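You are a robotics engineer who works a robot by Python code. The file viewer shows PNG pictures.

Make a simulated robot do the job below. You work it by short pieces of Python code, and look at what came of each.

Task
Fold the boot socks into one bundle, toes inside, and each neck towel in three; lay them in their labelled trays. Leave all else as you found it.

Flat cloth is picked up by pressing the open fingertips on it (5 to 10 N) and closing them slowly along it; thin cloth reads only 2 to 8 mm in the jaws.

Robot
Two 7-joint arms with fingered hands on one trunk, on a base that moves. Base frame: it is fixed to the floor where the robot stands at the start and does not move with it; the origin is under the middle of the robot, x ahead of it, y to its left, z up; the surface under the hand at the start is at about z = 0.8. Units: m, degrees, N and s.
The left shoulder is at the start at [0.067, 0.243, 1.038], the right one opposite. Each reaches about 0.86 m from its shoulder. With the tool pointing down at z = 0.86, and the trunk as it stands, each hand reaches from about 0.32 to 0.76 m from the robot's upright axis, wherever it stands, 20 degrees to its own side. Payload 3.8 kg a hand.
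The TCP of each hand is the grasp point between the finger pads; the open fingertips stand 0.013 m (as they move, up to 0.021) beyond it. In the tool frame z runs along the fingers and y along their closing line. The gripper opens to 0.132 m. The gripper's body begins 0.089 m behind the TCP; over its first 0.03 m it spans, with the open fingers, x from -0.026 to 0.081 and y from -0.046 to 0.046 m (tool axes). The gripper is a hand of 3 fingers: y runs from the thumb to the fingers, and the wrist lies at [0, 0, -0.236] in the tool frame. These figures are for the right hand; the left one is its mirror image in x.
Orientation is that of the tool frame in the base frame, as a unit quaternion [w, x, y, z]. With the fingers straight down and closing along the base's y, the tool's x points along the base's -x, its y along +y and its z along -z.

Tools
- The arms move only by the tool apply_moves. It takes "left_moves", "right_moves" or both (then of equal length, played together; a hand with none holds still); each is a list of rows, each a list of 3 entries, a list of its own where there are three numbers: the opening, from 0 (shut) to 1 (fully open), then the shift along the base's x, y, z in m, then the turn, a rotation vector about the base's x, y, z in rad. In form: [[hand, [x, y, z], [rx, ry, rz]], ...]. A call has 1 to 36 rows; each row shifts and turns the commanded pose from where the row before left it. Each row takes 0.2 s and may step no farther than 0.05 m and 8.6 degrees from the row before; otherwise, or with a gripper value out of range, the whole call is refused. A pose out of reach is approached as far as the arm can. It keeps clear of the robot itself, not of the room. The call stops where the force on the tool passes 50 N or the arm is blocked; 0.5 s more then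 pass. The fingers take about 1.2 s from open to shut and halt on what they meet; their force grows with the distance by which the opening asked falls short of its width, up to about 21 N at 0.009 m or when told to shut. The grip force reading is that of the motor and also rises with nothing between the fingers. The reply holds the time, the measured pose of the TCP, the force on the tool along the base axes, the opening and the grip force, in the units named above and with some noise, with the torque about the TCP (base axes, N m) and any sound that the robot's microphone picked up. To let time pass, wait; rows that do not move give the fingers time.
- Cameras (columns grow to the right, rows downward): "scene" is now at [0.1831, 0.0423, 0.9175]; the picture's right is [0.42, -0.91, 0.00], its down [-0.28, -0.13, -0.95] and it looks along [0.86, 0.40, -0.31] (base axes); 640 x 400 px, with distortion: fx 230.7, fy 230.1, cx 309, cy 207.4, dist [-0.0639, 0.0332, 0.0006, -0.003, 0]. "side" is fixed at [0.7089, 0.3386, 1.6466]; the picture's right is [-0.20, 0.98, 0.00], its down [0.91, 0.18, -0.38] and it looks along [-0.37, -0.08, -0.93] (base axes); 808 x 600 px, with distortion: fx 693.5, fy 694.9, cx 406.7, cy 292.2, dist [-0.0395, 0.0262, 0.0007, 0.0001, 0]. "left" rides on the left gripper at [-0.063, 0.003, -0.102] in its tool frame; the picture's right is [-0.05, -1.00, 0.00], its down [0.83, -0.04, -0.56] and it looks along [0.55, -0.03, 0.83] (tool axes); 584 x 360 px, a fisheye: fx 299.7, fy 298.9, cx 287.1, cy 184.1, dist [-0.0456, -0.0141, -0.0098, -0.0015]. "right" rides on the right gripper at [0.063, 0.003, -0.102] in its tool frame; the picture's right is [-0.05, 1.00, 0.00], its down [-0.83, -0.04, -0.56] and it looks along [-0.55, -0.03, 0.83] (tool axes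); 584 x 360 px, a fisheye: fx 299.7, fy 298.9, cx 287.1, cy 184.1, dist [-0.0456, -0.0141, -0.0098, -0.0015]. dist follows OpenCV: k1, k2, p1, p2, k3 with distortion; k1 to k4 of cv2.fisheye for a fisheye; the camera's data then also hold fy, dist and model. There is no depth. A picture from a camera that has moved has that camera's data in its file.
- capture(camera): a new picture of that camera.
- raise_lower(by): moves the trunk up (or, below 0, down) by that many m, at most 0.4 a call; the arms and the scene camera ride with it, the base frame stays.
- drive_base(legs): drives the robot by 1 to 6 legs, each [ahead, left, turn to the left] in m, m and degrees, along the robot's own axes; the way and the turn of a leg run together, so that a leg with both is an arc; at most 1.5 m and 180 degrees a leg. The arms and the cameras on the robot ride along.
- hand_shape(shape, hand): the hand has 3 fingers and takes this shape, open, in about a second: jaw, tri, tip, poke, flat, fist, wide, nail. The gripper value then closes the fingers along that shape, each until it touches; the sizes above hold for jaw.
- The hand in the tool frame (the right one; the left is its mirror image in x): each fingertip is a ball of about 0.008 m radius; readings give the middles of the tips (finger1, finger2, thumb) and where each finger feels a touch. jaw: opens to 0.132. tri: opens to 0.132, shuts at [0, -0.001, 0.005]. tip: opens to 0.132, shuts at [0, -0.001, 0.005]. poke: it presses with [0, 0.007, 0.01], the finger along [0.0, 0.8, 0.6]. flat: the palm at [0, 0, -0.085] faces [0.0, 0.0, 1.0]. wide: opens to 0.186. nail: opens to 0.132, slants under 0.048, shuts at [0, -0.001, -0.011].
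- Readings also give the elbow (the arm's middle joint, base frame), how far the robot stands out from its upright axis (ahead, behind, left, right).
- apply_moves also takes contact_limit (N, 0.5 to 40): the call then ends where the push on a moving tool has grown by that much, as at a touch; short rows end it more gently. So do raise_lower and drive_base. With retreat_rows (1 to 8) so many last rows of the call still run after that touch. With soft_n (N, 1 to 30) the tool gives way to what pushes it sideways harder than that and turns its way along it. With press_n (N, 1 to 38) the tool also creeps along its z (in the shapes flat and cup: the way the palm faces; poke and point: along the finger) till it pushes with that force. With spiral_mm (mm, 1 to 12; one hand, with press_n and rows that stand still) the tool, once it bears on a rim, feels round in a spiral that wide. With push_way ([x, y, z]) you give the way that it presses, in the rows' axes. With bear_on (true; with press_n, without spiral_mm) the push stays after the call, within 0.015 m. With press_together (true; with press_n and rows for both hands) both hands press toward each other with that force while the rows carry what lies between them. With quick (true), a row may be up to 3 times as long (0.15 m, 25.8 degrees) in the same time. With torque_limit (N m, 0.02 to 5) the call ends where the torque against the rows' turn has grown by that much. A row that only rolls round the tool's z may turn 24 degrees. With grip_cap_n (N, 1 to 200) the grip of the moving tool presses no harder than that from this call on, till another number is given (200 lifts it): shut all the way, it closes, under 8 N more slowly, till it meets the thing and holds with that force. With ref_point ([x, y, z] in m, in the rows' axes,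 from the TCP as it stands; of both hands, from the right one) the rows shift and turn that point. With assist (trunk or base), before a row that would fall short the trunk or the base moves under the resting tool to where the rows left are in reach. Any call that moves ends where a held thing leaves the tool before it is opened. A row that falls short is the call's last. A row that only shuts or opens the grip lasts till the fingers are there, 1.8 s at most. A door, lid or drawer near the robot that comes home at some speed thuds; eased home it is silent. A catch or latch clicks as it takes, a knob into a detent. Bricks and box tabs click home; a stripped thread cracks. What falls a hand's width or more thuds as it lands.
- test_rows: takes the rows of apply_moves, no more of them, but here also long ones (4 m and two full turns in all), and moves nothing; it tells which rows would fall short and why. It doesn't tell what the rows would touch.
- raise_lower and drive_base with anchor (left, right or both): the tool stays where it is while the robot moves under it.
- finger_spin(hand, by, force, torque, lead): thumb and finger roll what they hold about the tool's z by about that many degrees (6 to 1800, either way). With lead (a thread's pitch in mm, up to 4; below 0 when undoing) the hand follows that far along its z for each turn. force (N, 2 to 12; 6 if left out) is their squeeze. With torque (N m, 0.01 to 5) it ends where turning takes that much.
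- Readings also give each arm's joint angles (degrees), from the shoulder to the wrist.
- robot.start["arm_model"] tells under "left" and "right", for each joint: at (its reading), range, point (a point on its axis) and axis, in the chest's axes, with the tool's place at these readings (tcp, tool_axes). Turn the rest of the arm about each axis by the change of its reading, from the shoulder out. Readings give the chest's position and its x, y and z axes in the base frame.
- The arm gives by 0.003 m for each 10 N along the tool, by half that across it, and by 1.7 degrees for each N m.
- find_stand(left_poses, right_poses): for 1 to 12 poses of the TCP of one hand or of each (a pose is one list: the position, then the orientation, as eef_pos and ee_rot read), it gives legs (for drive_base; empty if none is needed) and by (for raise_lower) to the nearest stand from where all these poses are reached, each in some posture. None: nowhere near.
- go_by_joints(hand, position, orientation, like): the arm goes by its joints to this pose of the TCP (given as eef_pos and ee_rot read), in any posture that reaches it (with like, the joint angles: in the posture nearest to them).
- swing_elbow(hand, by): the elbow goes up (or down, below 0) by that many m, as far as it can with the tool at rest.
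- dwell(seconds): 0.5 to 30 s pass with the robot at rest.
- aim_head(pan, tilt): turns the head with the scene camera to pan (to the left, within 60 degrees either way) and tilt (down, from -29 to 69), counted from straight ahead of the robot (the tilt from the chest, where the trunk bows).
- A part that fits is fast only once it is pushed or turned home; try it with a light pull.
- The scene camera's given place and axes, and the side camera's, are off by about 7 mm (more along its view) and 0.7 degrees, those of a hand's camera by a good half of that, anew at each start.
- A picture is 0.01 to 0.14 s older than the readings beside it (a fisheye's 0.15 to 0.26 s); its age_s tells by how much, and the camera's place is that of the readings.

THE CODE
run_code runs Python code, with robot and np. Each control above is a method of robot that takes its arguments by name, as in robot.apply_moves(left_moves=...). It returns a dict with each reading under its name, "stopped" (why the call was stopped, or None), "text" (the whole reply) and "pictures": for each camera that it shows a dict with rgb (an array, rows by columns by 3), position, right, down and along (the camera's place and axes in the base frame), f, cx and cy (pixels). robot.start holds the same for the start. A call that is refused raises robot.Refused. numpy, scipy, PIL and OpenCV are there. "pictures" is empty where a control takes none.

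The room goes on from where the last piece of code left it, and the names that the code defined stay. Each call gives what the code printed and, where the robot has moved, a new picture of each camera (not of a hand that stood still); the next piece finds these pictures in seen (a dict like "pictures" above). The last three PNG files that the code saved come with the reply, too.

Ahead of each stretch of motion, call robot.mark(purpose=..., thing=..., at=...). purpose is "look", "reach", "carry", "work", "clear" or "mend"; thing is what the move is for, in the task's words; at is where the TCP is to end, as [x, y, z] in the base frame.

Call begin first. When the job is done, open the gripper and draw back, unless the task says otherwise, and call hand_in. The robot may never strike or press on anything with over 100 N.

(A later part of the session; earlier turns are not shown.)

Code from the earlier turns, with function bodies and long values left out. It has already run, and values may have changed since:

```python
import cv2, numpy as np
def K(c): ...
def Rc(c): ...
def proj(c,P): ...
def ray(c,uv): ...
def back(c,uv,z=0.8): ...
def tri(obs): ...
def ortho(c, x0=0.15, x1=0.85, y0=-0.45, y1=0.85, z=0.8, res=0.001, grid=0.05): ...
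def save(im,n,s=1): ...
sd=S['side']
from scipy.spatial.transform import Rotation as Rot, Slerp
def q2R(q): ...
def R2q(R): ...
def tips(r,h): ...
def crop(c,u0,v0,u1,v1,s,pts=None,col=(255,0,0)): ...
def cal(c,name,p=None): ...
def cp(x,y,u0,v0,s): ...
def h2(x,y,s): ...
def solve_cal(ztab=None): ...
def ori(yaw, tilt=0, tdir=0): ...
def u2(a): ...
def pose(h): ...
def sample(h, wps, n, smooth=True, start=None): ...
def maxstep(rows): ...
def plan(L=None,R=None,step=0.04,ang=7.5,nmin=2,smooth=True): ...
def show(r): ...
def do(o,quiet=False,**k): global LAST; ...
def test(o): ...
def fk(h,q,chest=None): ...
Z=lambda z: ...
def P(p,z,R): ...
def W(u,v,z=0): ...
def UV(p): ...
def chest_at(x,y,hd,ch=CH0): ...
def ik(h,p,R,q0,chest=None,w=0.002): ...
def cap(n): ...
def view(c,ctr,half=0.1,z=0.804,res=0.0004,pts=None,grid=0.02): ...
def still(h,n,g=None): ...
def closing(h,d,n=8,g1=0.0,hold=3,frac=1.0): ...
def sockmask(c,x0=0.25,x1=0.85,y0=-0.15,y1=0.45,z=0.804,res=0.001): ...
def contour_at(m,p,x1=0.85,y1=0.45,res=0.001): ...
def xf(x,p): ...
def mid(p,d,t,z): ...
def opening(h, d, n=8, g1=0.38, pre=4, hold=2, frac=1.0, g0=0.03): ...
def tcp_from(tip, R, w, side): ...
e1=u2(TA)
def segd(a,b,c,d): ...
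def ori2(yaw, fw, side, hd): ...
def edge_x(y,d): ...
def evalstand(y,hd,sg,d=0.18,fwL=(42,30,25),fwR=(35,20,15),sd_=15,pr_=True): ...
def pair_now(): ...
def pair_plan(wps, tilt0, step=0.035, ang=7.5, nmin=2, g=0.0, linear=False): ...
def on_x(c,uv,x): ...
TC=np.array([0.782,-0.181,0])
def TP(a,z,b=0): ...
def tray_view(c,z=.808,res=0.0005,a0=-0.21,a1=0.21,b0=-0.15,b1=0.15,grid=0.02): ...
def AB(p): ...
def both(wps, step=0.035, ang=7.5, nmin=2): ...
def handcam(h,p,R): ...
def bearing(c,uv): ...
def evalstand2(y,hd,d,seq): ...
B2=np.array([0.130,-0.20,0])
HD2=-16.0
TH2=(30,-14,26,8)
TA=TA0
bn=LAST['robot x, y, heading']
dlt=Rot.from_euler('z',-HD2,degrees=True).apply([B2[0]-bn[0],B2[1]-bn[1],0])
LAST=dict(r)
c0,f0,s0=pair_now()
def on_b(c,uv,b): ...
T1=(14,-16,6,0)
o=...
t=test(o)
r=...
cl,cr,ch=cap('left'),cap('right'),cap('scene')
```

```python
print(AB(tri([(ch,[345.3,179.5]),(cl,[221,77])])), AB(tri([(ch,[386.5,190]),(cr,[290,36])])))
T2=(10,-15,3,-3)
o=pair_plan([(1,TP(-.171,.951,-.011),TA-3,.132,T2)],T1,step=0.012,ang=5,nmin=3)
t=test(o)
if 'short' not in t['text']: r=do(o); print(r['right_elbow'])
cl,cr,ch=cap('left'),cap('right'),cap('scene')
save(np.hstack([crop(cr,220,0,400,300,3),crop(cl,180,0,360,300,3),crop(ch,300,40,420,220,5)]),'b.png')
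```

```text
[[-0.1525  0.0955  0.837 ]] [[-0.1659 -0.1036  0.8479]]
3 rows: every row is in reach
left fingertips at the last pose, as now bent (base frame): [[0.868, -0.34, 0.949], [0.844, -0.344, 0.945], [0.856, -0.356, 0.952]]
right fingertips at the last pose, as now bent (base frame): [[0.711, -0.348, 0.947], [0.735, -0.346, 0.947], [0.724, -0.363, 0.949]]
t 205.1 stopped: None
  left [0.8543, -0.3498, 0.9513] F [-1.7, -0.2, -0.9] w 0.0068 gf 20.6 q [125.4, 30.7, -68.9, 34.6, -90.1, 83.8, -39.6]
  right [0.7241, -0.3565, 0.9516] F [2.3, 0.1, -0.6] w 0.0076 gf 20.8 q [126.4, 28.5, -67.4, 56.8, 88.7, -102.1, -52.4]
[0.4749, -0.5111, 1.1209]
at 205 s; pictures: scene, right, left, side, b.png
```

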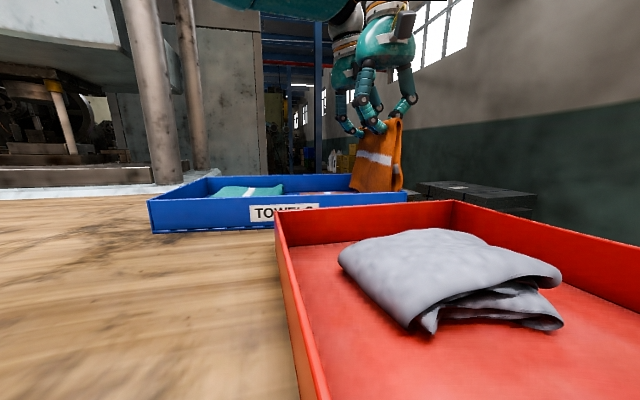

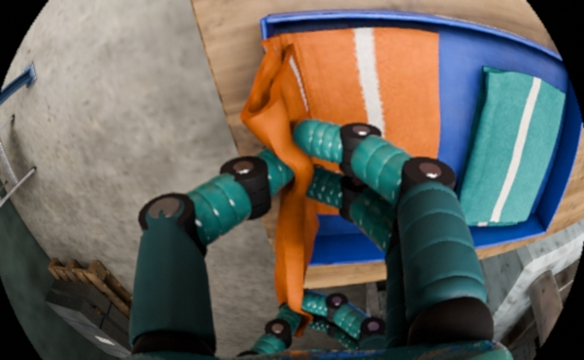

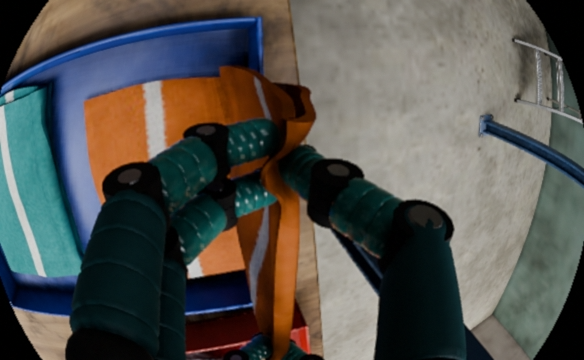

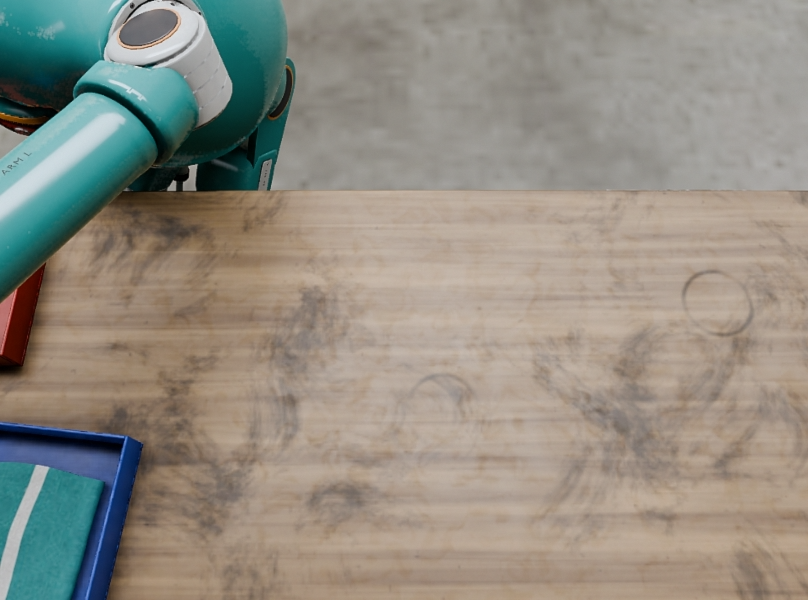

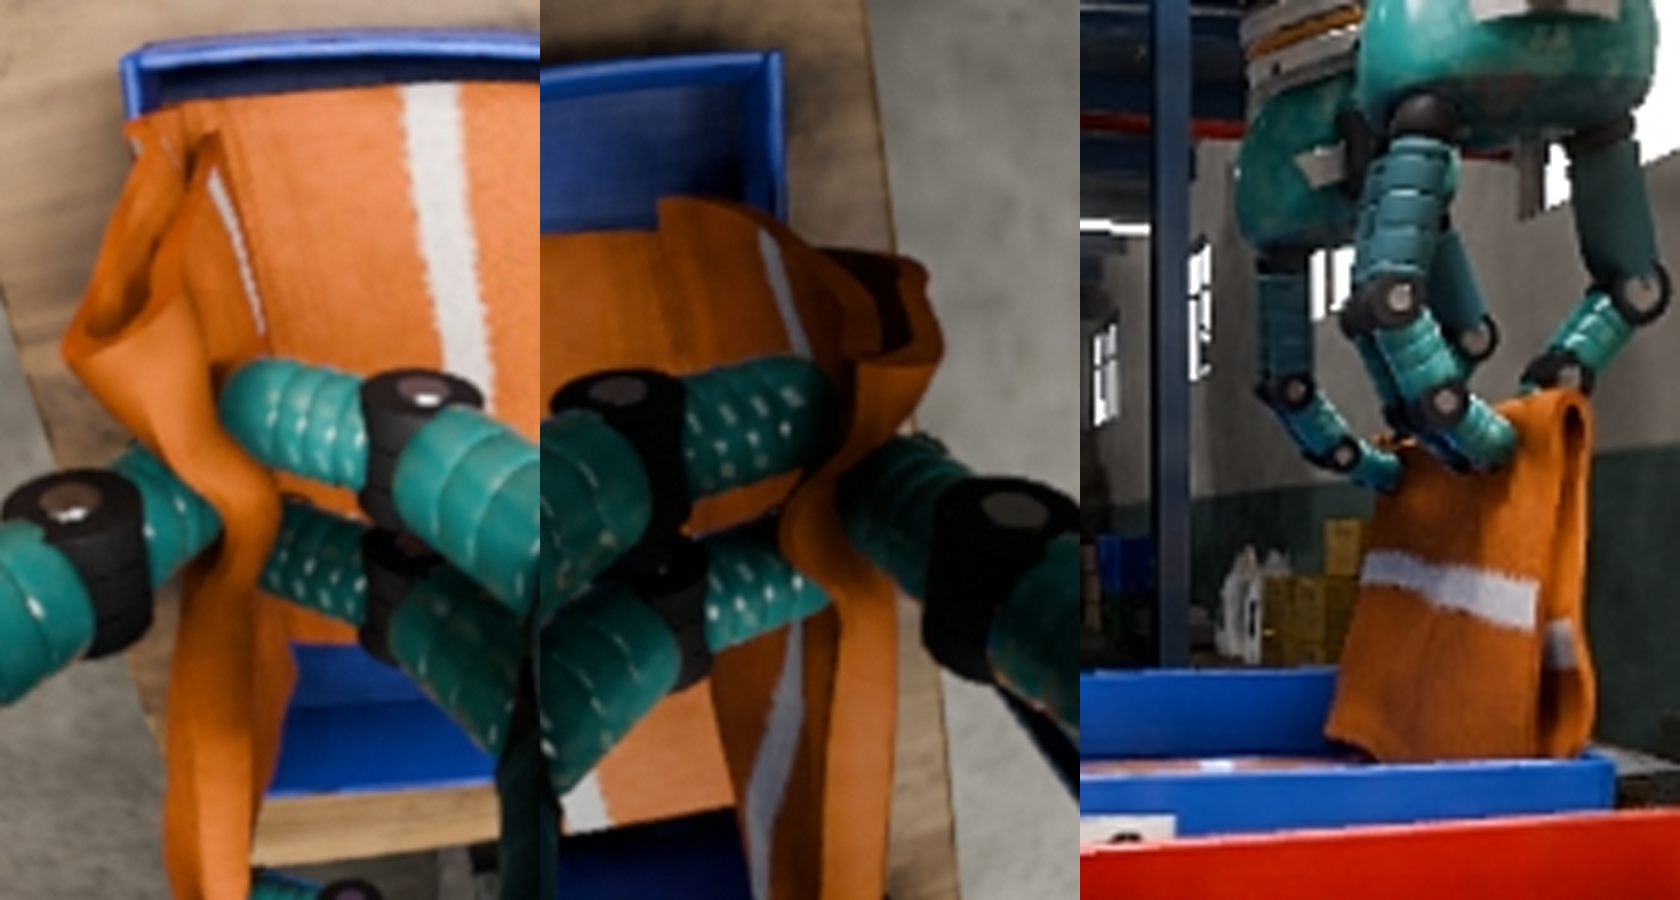

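```python
T3=(12,-17,4,-4)
o=pair_plan([(.15,TP(-.169,.937,-.012),TA-3,.132,(10,-15,3,-3)),(.33,TP(-.145,.929,-.013),TA-2,.132,(11,-16,3,-3)),(.55,TP(-.112,.904,-.014),TA-1,.132,(11,-16,3,-3)),(.8,TP(-.075,.868,-.014),TA,.132,(12,-17,4,-4)),(1,TP(-.052,.840,-.014),TA+1,.132,T3)],T2,step=0.014)
t=test(o)
if 'short' not in t['text']: r=do(o)
cl,cr,ch=cap('left'),cap('right'),cap('scene')
save(np.vstack([crop(cr,60,0,460,260,3),crop(cl,130,0,530,260,3)]),'b.png')
save(crop(ch,190,120,430,240,5),'a.png')
```

```text
16 rows: every row is in reach
left fingertips at the last pose, as now bent (base frame): [[0.852, -0.216, 0.838], [0.829, -0.221, 0.834], [0.842, -0.233, 0.841]]
right fingertips at the last pose, as now bent (base frame): [[0.695, -0.235, 0.835], [0.718, -0.231, 0.835], [0.708, -0.248, 0.838]]
t 208.8 stopped: None
  left [0.8386, -0.2242, 0.8392] F [-2.2, -0.6, 0.3] w 0.0069 gf 21.1 q [106.4, 58.0, -68.7, 76.8, -94.1, 70.8, -24.2]
  right [0.7068, -0.2406, 0.8389] F [2.8, 0.1, -0.5] w 0.0075 gf 21.3 q [120.9, 14.6, -72.5, 57.2, 83.2, -92.0, -44.5]
at 209 s; pictures: scene, right, left, side, b.png, a.png
```

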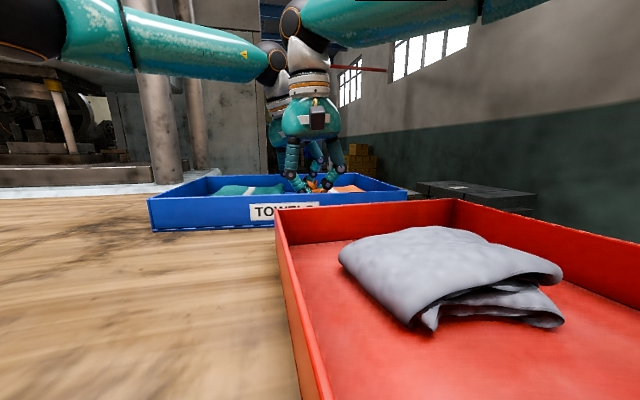

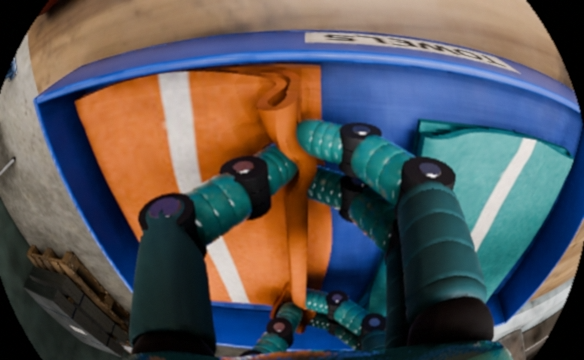

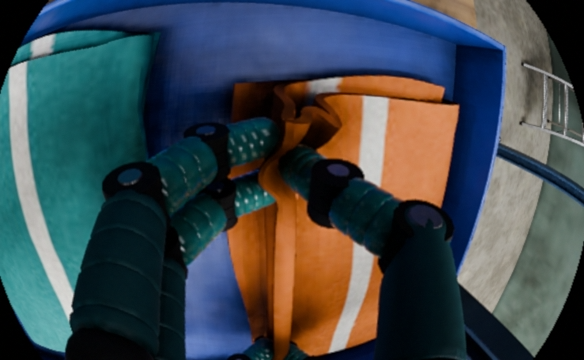

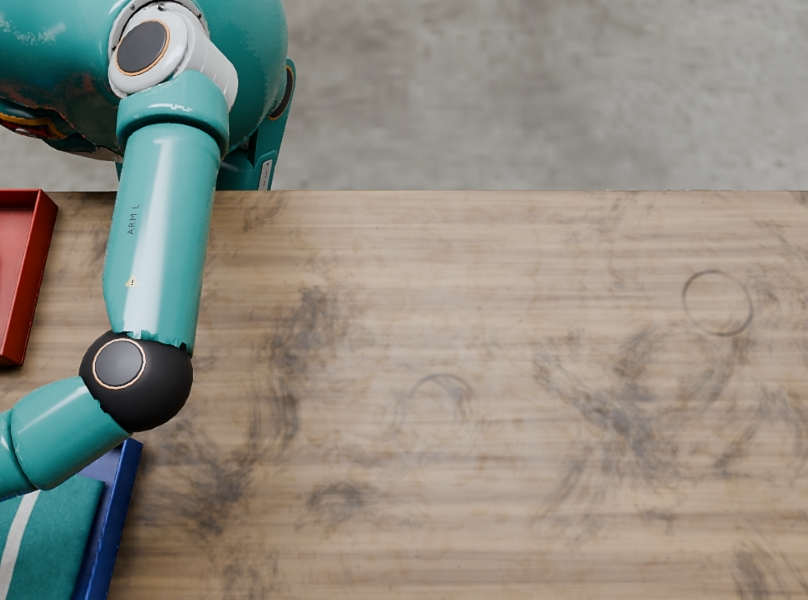

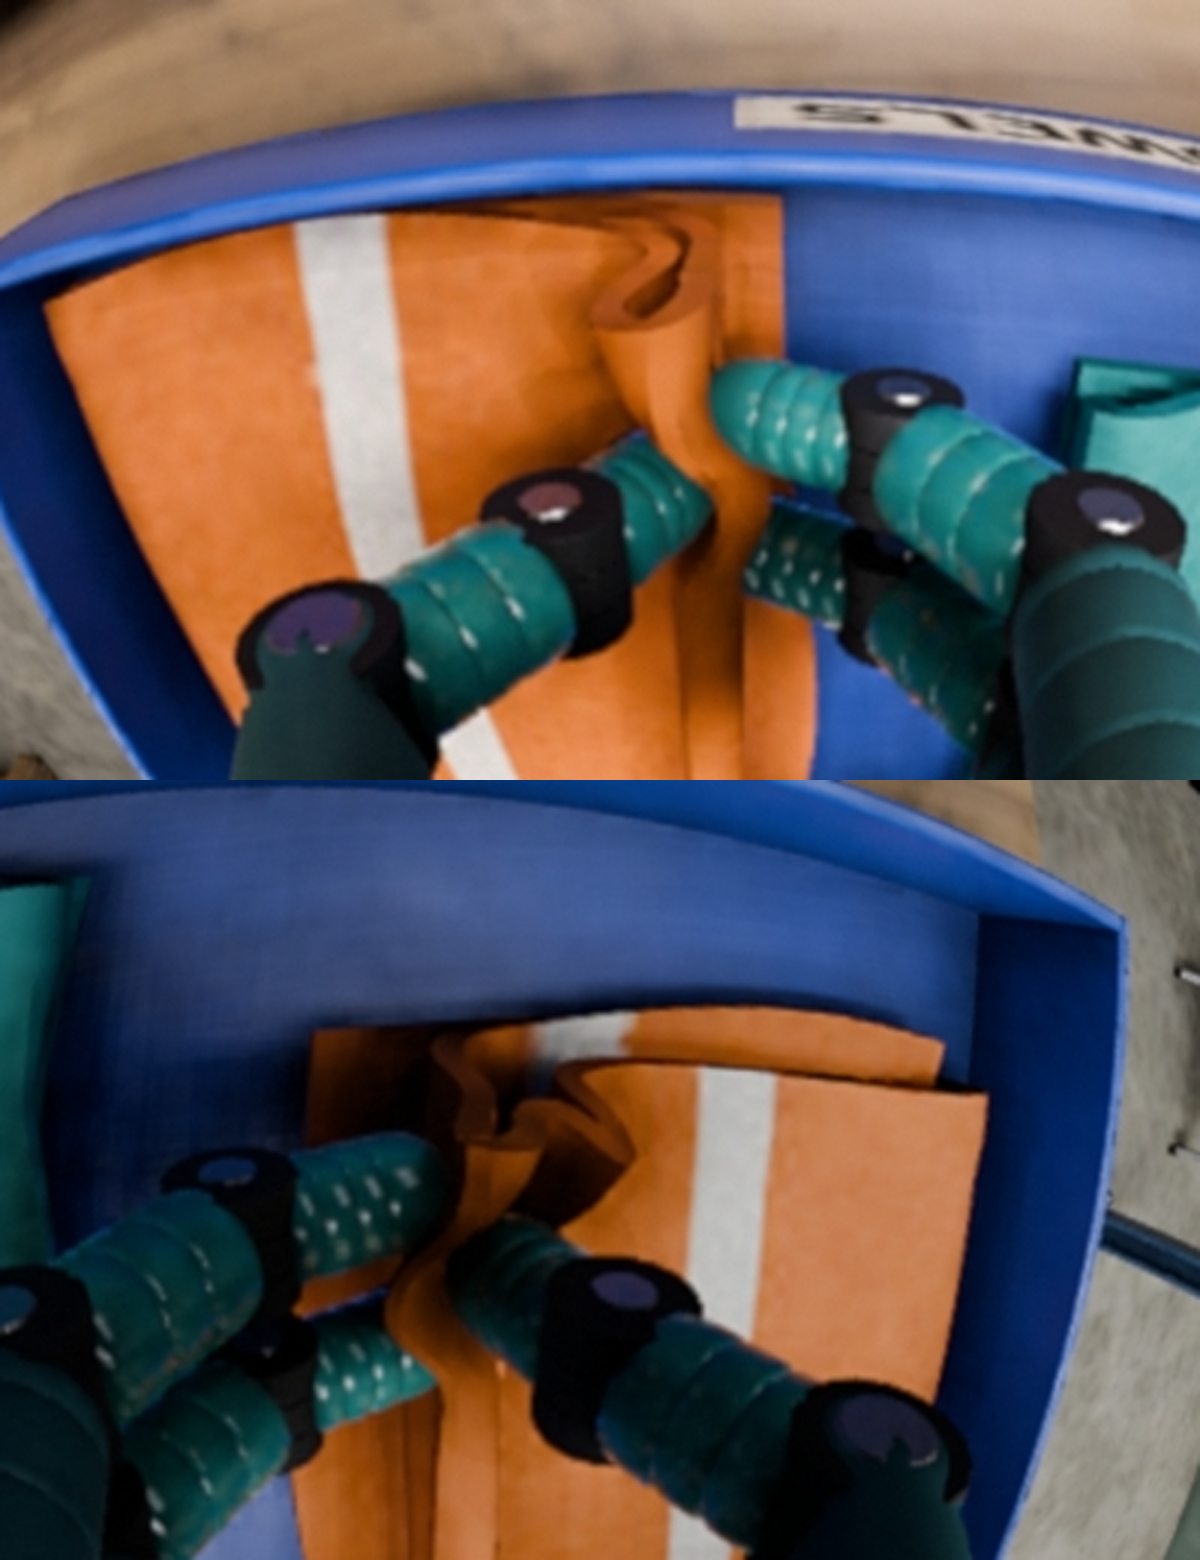

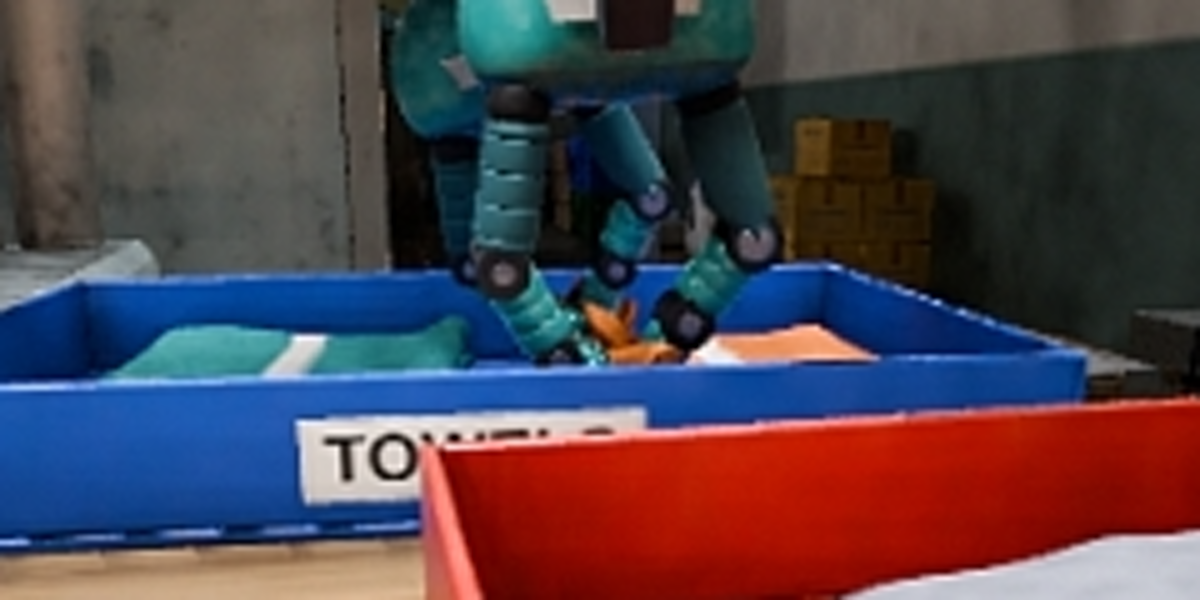

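```python
robot.mark(purpose="clear",thing="orange neck towel",at=TP(-.05,.95).tolist())
T4=(16,-14,8,0)
o=both([(.125,TP(-.053,.836,-.014),TA+1,.131,T3,0),(.25,TP(-.049,.836,-.014),TA+1,.131,T3,.1),(.5,TP(-.040,.840,-.014),TA+1,.131,T3,.22),(.67,TP(-.030,.858,-.014),TA+1,.131,T3,.26),(1,TP(-.045,.945,-.02),TA,.14,T4,.34)],step=0.04,nmin=12)
t=test(o)
if 'short' not in t['text']: r=do(o)
cl,cr,ch=cap('left'),cap('right'),cap('scene')
save(np.vstack([tray_view(cl,z=.816),tray_view(cr,z=.816)]),'a.png')
save(np.vstack([crop(cr,100,0,500,260,3),crop(cl,60,0,460,300,3)]),'b.png')
save(crop(ch,190,150,430,230,5),'c.png')
```

```text
12 rows: every row is in reach
left fingertips at the last pose, as now bent (base frame): [[0.85, -0.212, 0.945], [0.827, -0.217, 0.939], [0.839, -0.229, 0.946]]
right fingertips at the last pose, as now bent (base frame): [[0.685, -0.229, 0.941], [0.709, -0.226, 0.944], [0.699, -0.243, 0.943]]
t 211.7 stopped: None
  left [0.8379, -0.2207, 0.9463] F [1.2, -0.8, -0.1] w 0.0448 gf 0.0 q [117.3, 59.4, -68.3, 76.5, -92.2, 81.5, -23.8]
  right [0.6961, -0.235, 0.945] F [0.7, -0.7, 0.3] w 0.0444 gf 0.0 q [127.8, 20.3, -66.1, 63.9, 87.7, -96.6, -40.3]
at 212 s; pictures: scene, right, left, side, a.png, b.png, c.png
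```

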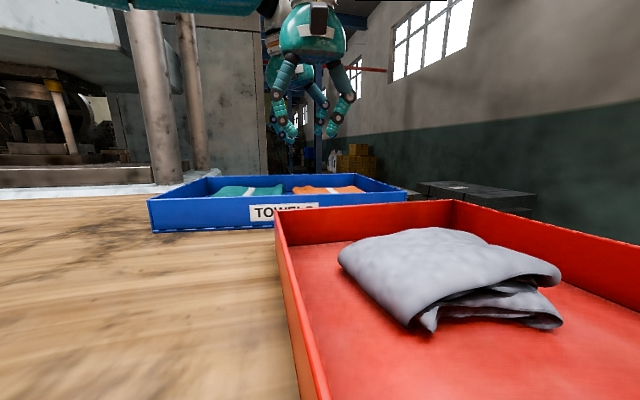

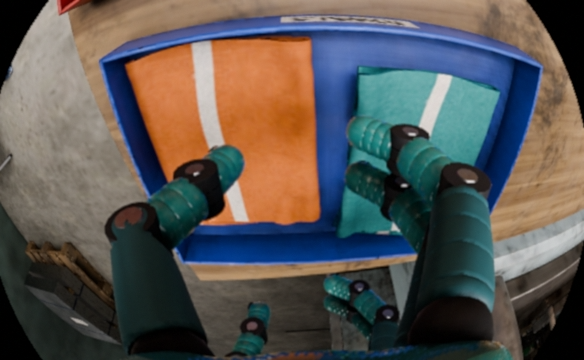

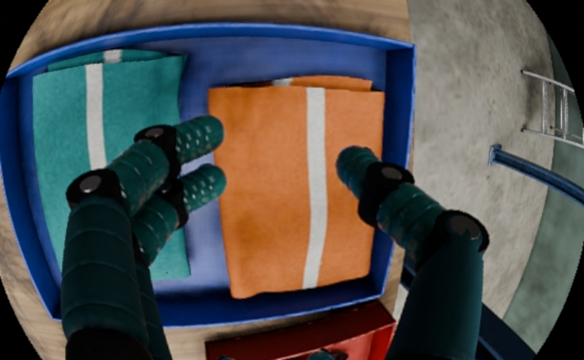

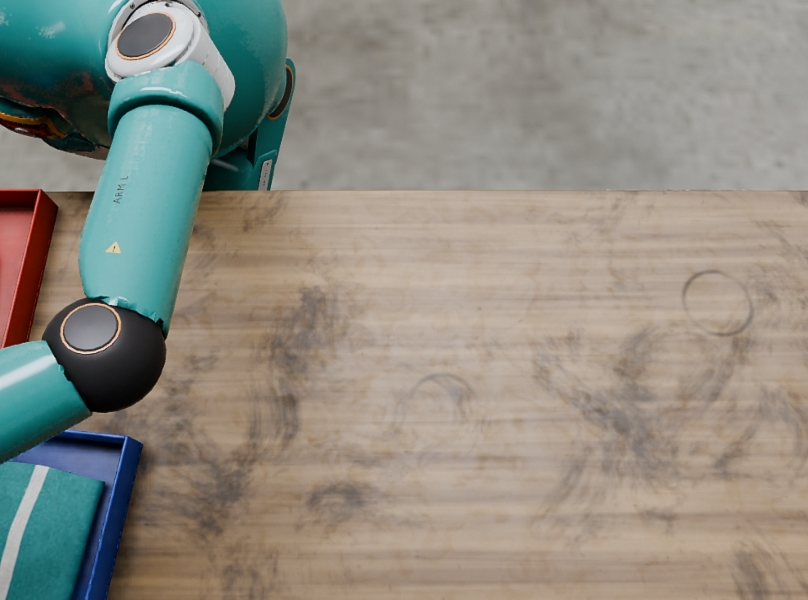

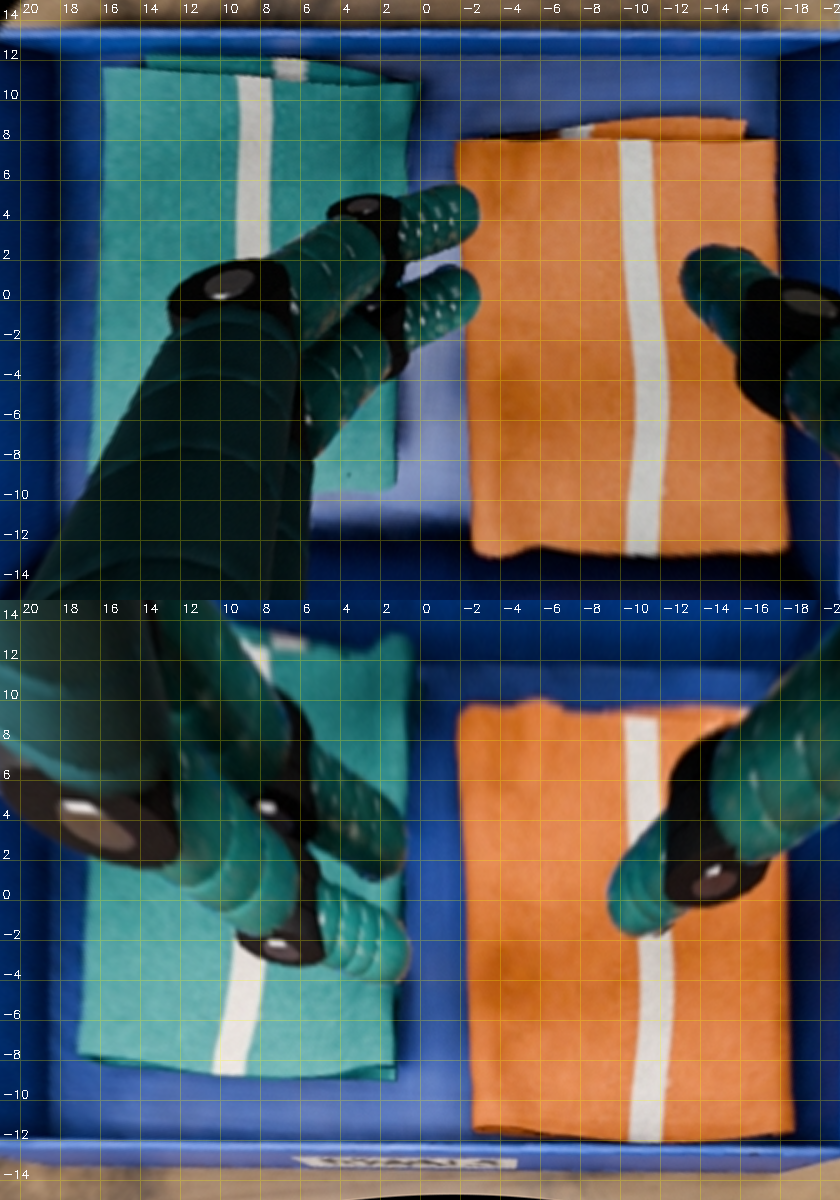

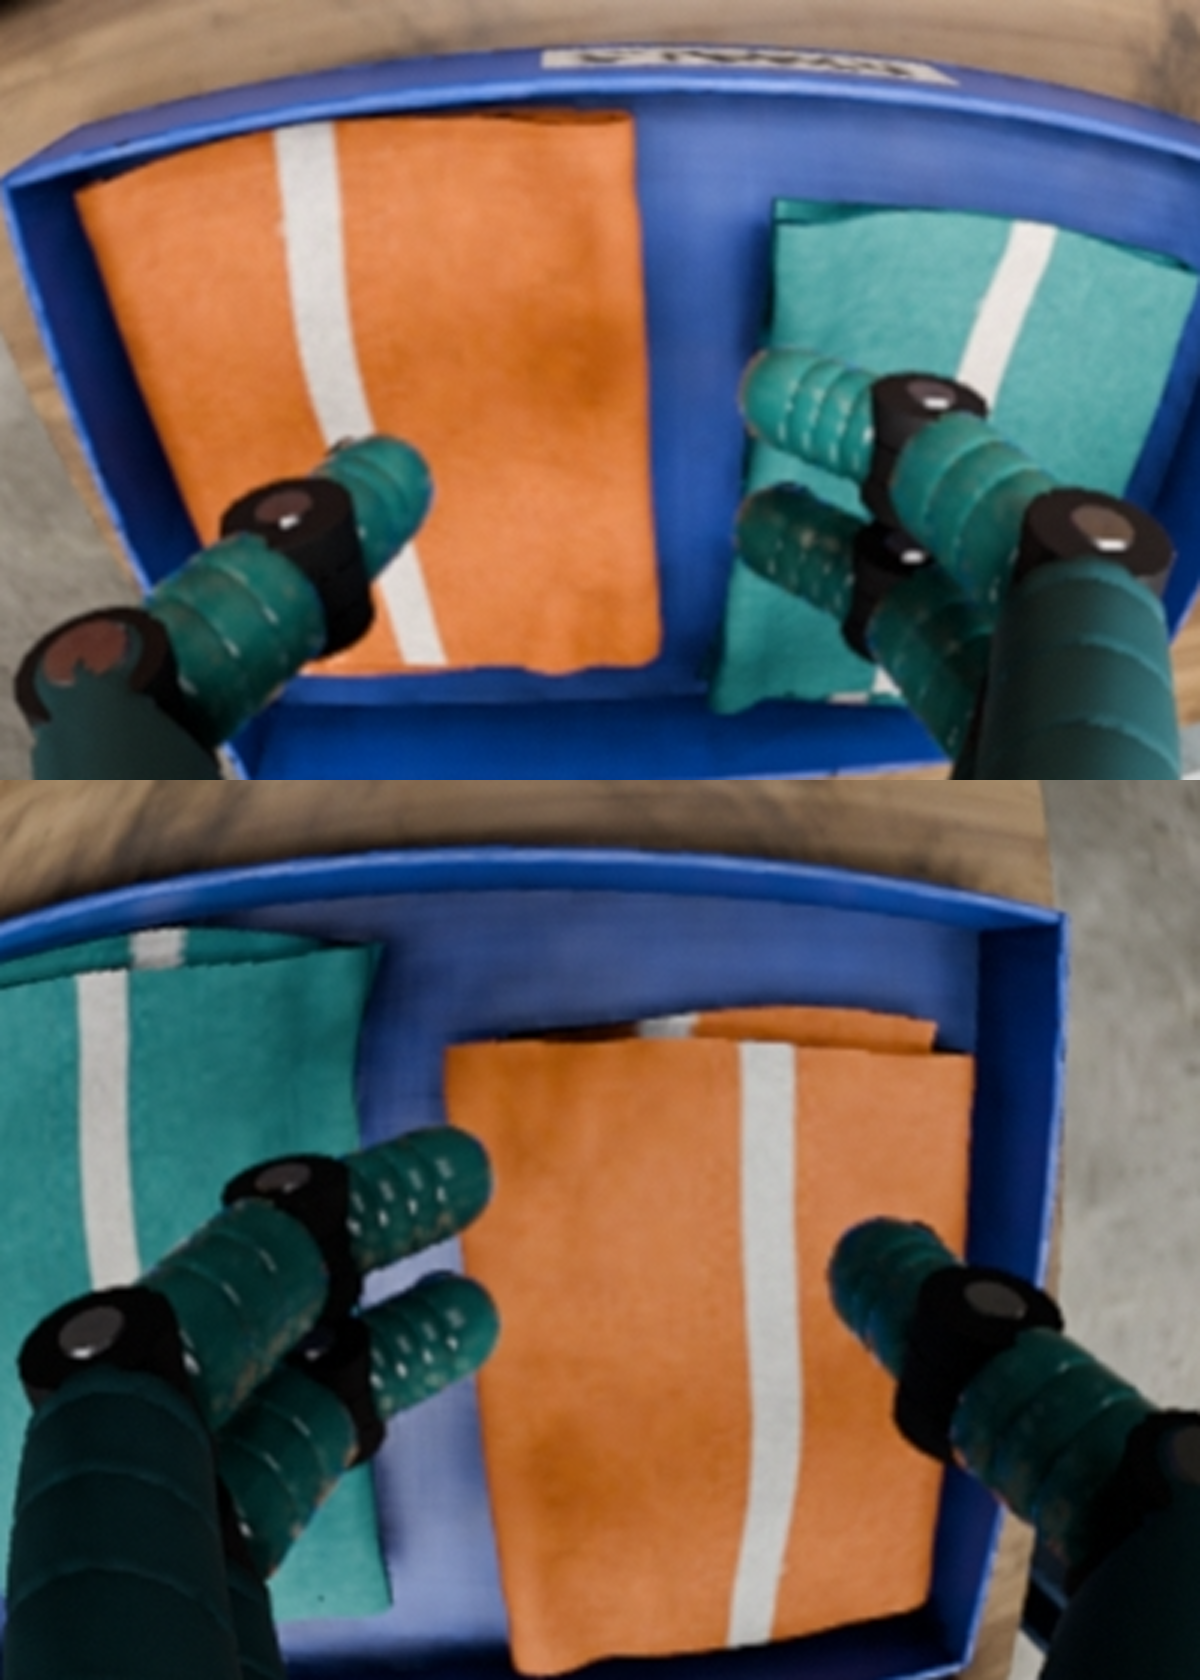

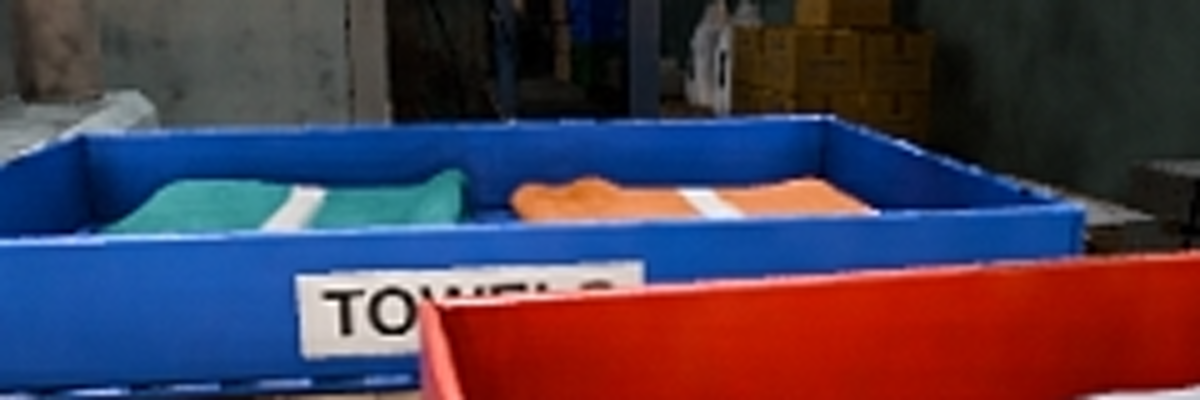

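```python
save(crop(ch,320,205,590,350,5),'a.png')
cs=cap('side')
save(np.hstack([crop(cal(sd,'side'),0,170,160,600,2),crop(cs,0,170,160,600,2)]),'b.png')
print(back(ch,[[432,334],[410,330],[563,326],[338,262]],.808))
```

```text
[[ 0.4347 -0.2997  0.808 ]
 [ 0.4385 -0.2877  0.808 ]
 [ 0.4392 -0.3855  0.808 ]
 [ 0.5272 -0.2552  0.808 ]]
at 212 s; pictures: a.png, b.png
```

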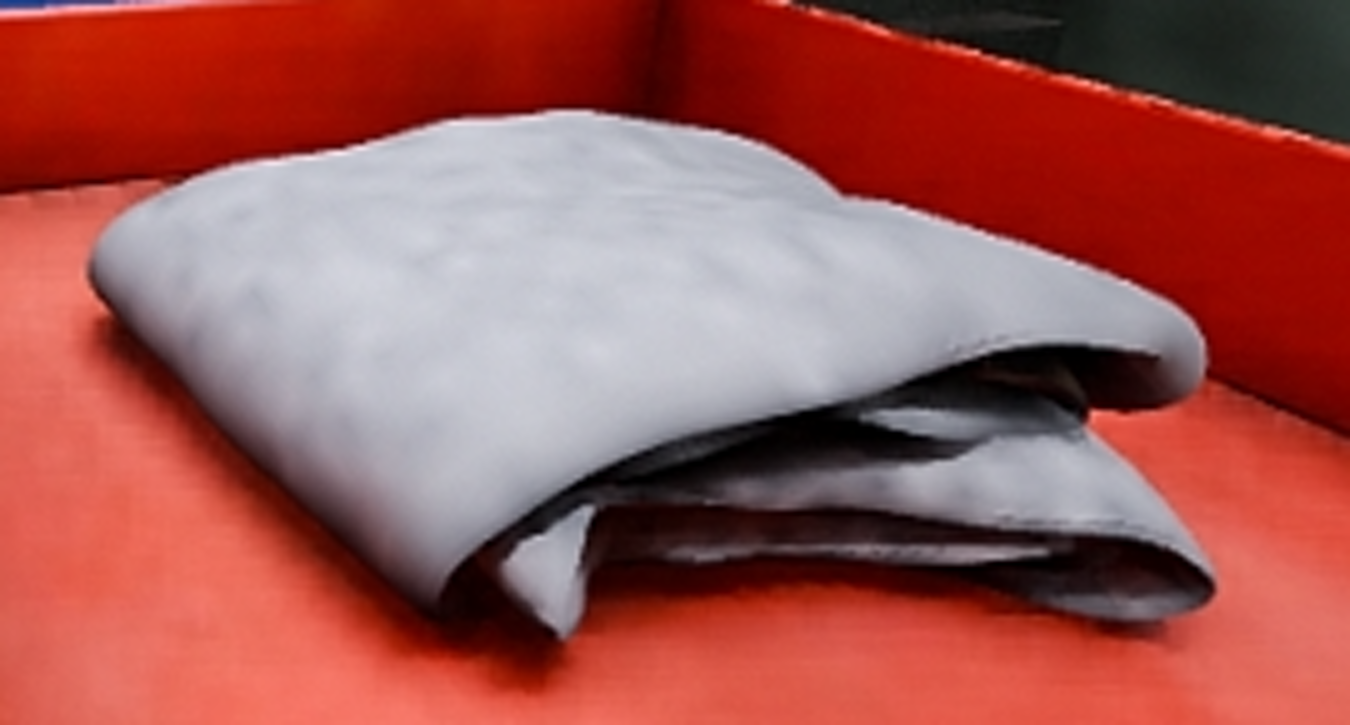

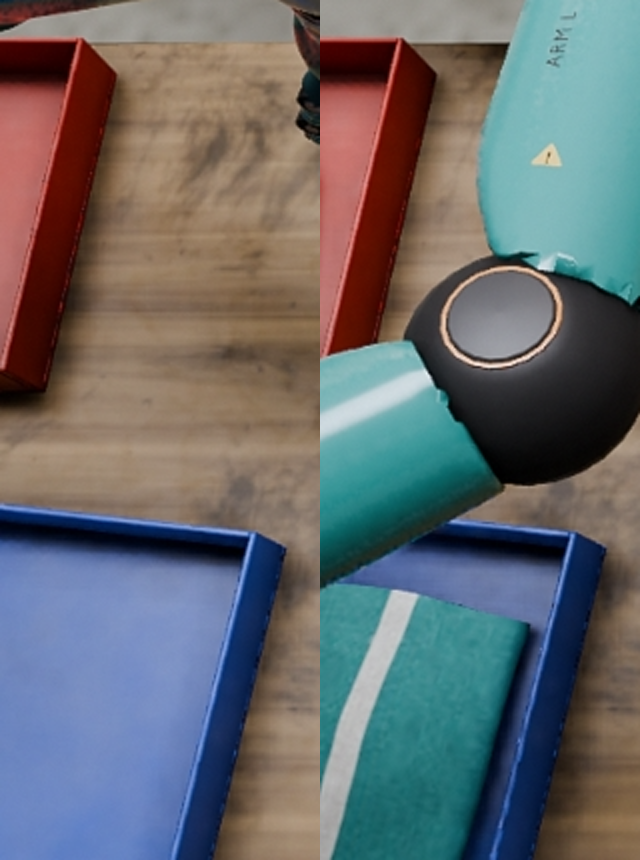

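```python
pl,Rl=pose('left'); pr,Rr=pose('right')
robot.mark(purpose="clear",thing="both trays",at=[0.46,-0.15,1.0])
o=plan(L=[(1,pl+np.array([-.04,.08,.06]),Rl,1.0)],R=[(1,pr+np.array([-.01,0.01,.055]),Rr,1.0)],step=0.02,nmin=6)
t=test(o)
if 'short' not in t['text']: r=do(o)
r=robot.drive_base(legs=[[-0.25,0,0]]); LAST=dict(r); show(r); print(r['robot x, y, heading'])
cl,cr,ch=cap('left'),cap('right'),cap('scene')
save(np.vstack([crop(cl,92,0,492,360,2.5),crop(cr,92,0,492,300,2.5)]),'a.png')
```

```text
6 rows: every row is in reach
left fingertips at the last pose, as now bent (base frame): [[0.809, -0.111, 0.998], [0.786, -0.114, 0.992], [0.801, -0.173, 1.01]]
right fingertips at the last pose, as now bent (base frame): [[0.673, -0.196, 0.993], [0.697, -0.193, 0.997], [0.691, -0.256, 0.997]]
t 213.3 stopped: None
  left [0.7991, -0.1408, 1.0053] F [-0.2, 0.5, 0.4] w 0.1243 gf 0.0 q [118.6, 74.1, -64.0, 89.6, -86.5, 87.7, -23.9]
  right [0.6856, -0.2246, 0.9996] F [0.3, -0.1, 1.0] w 0.1247 gf 0.0 q [133.4, 19.2, -64.3, 60.1, 90.8, -100.6, -40.7]
t 215.8 stopped: None
  left [0.5566, -0.0743, 1.0049] F [-0.4, 0.1, 1.5] w 0.1317 gf 0.0 q [118.6, 74.1, -64.0, 89.6, -86.4, 87.8, -23.9]
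  right [0.4451, -0.1572, 0.9995] F [-0.5, -0.4, 0.3] w 0.1314 gf 0.0 q [133.4, 19.2, -64.3, 59.8, 90.8, -100.6, -40.9]
[-0.1059, -0.1315, -16.0]
at 216 s; pictures: scene, right, left, side, a.png
```

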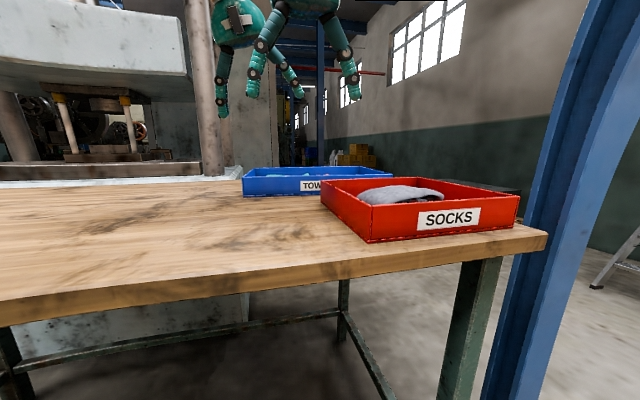

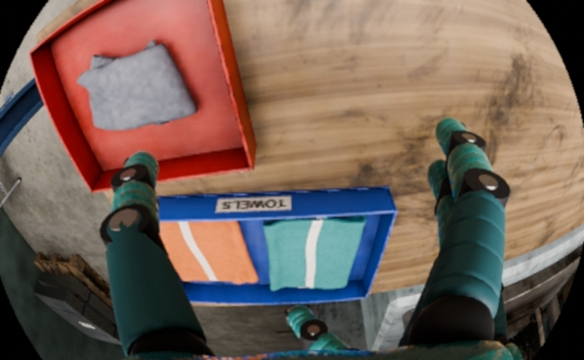

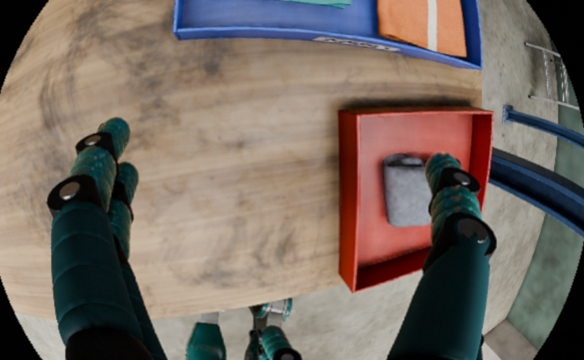

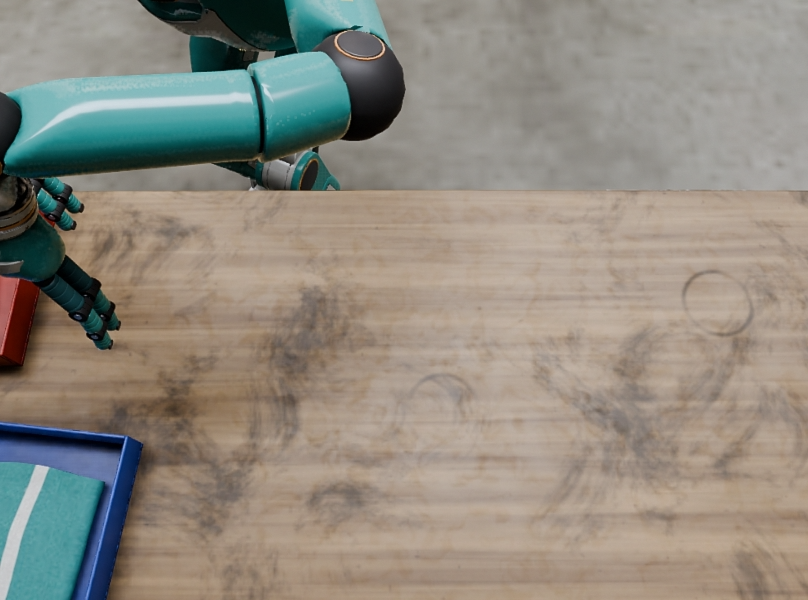

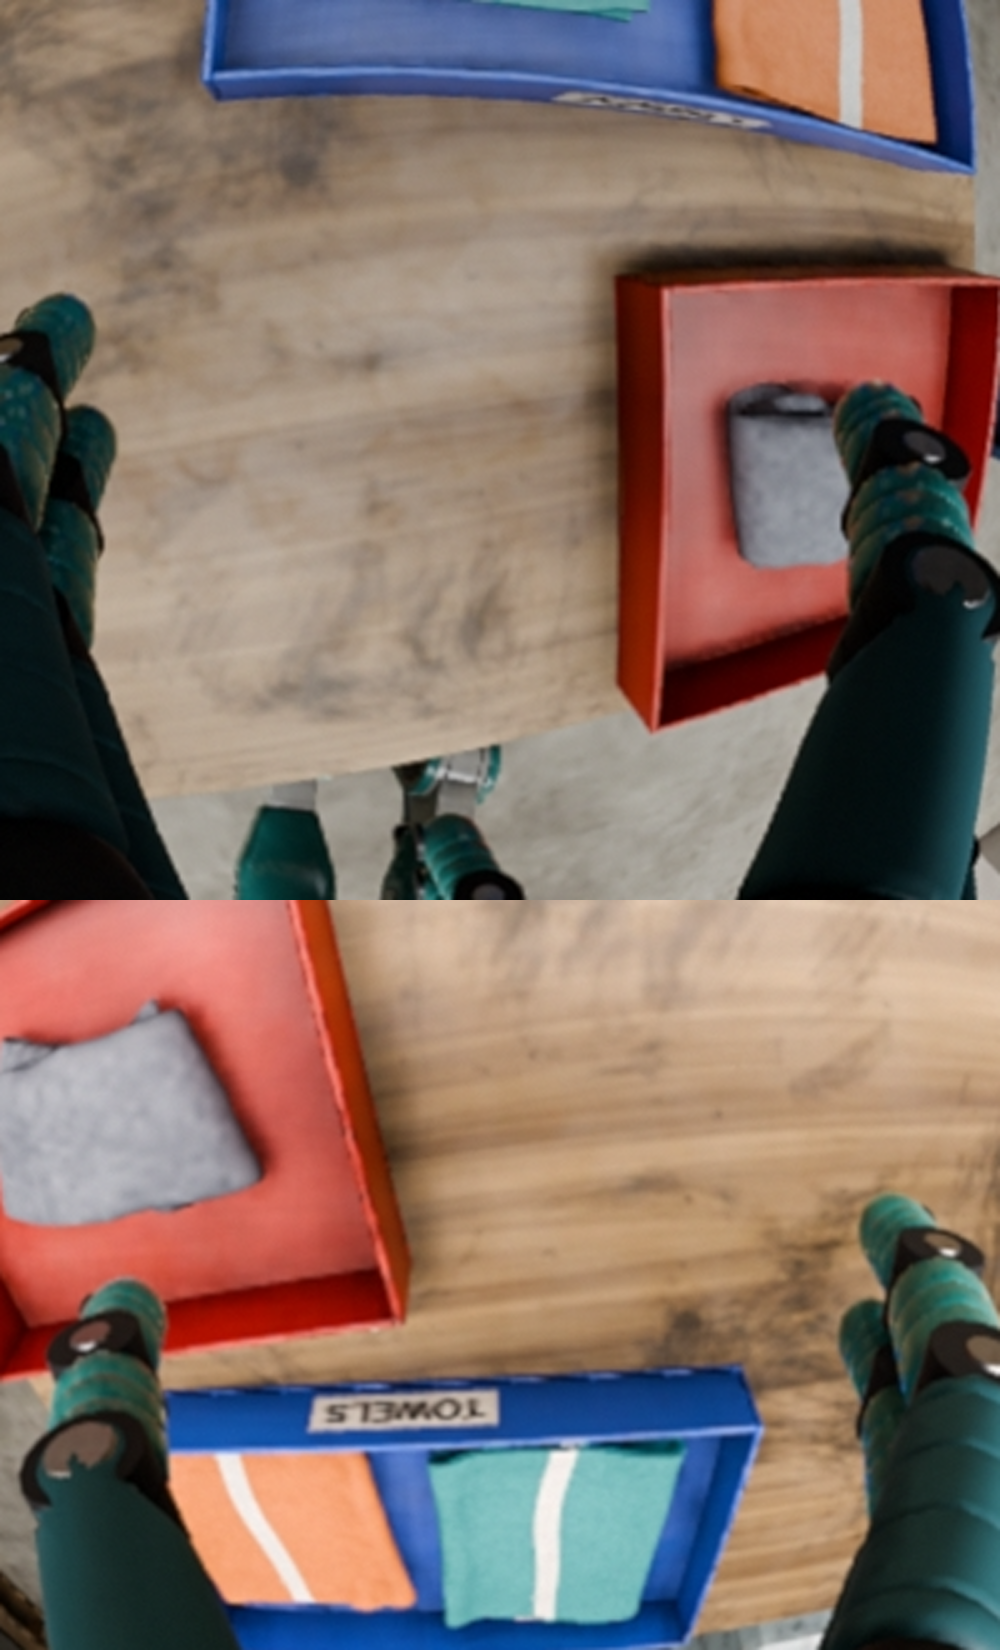

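Request:
hand_in()

```text
Handed in.
```

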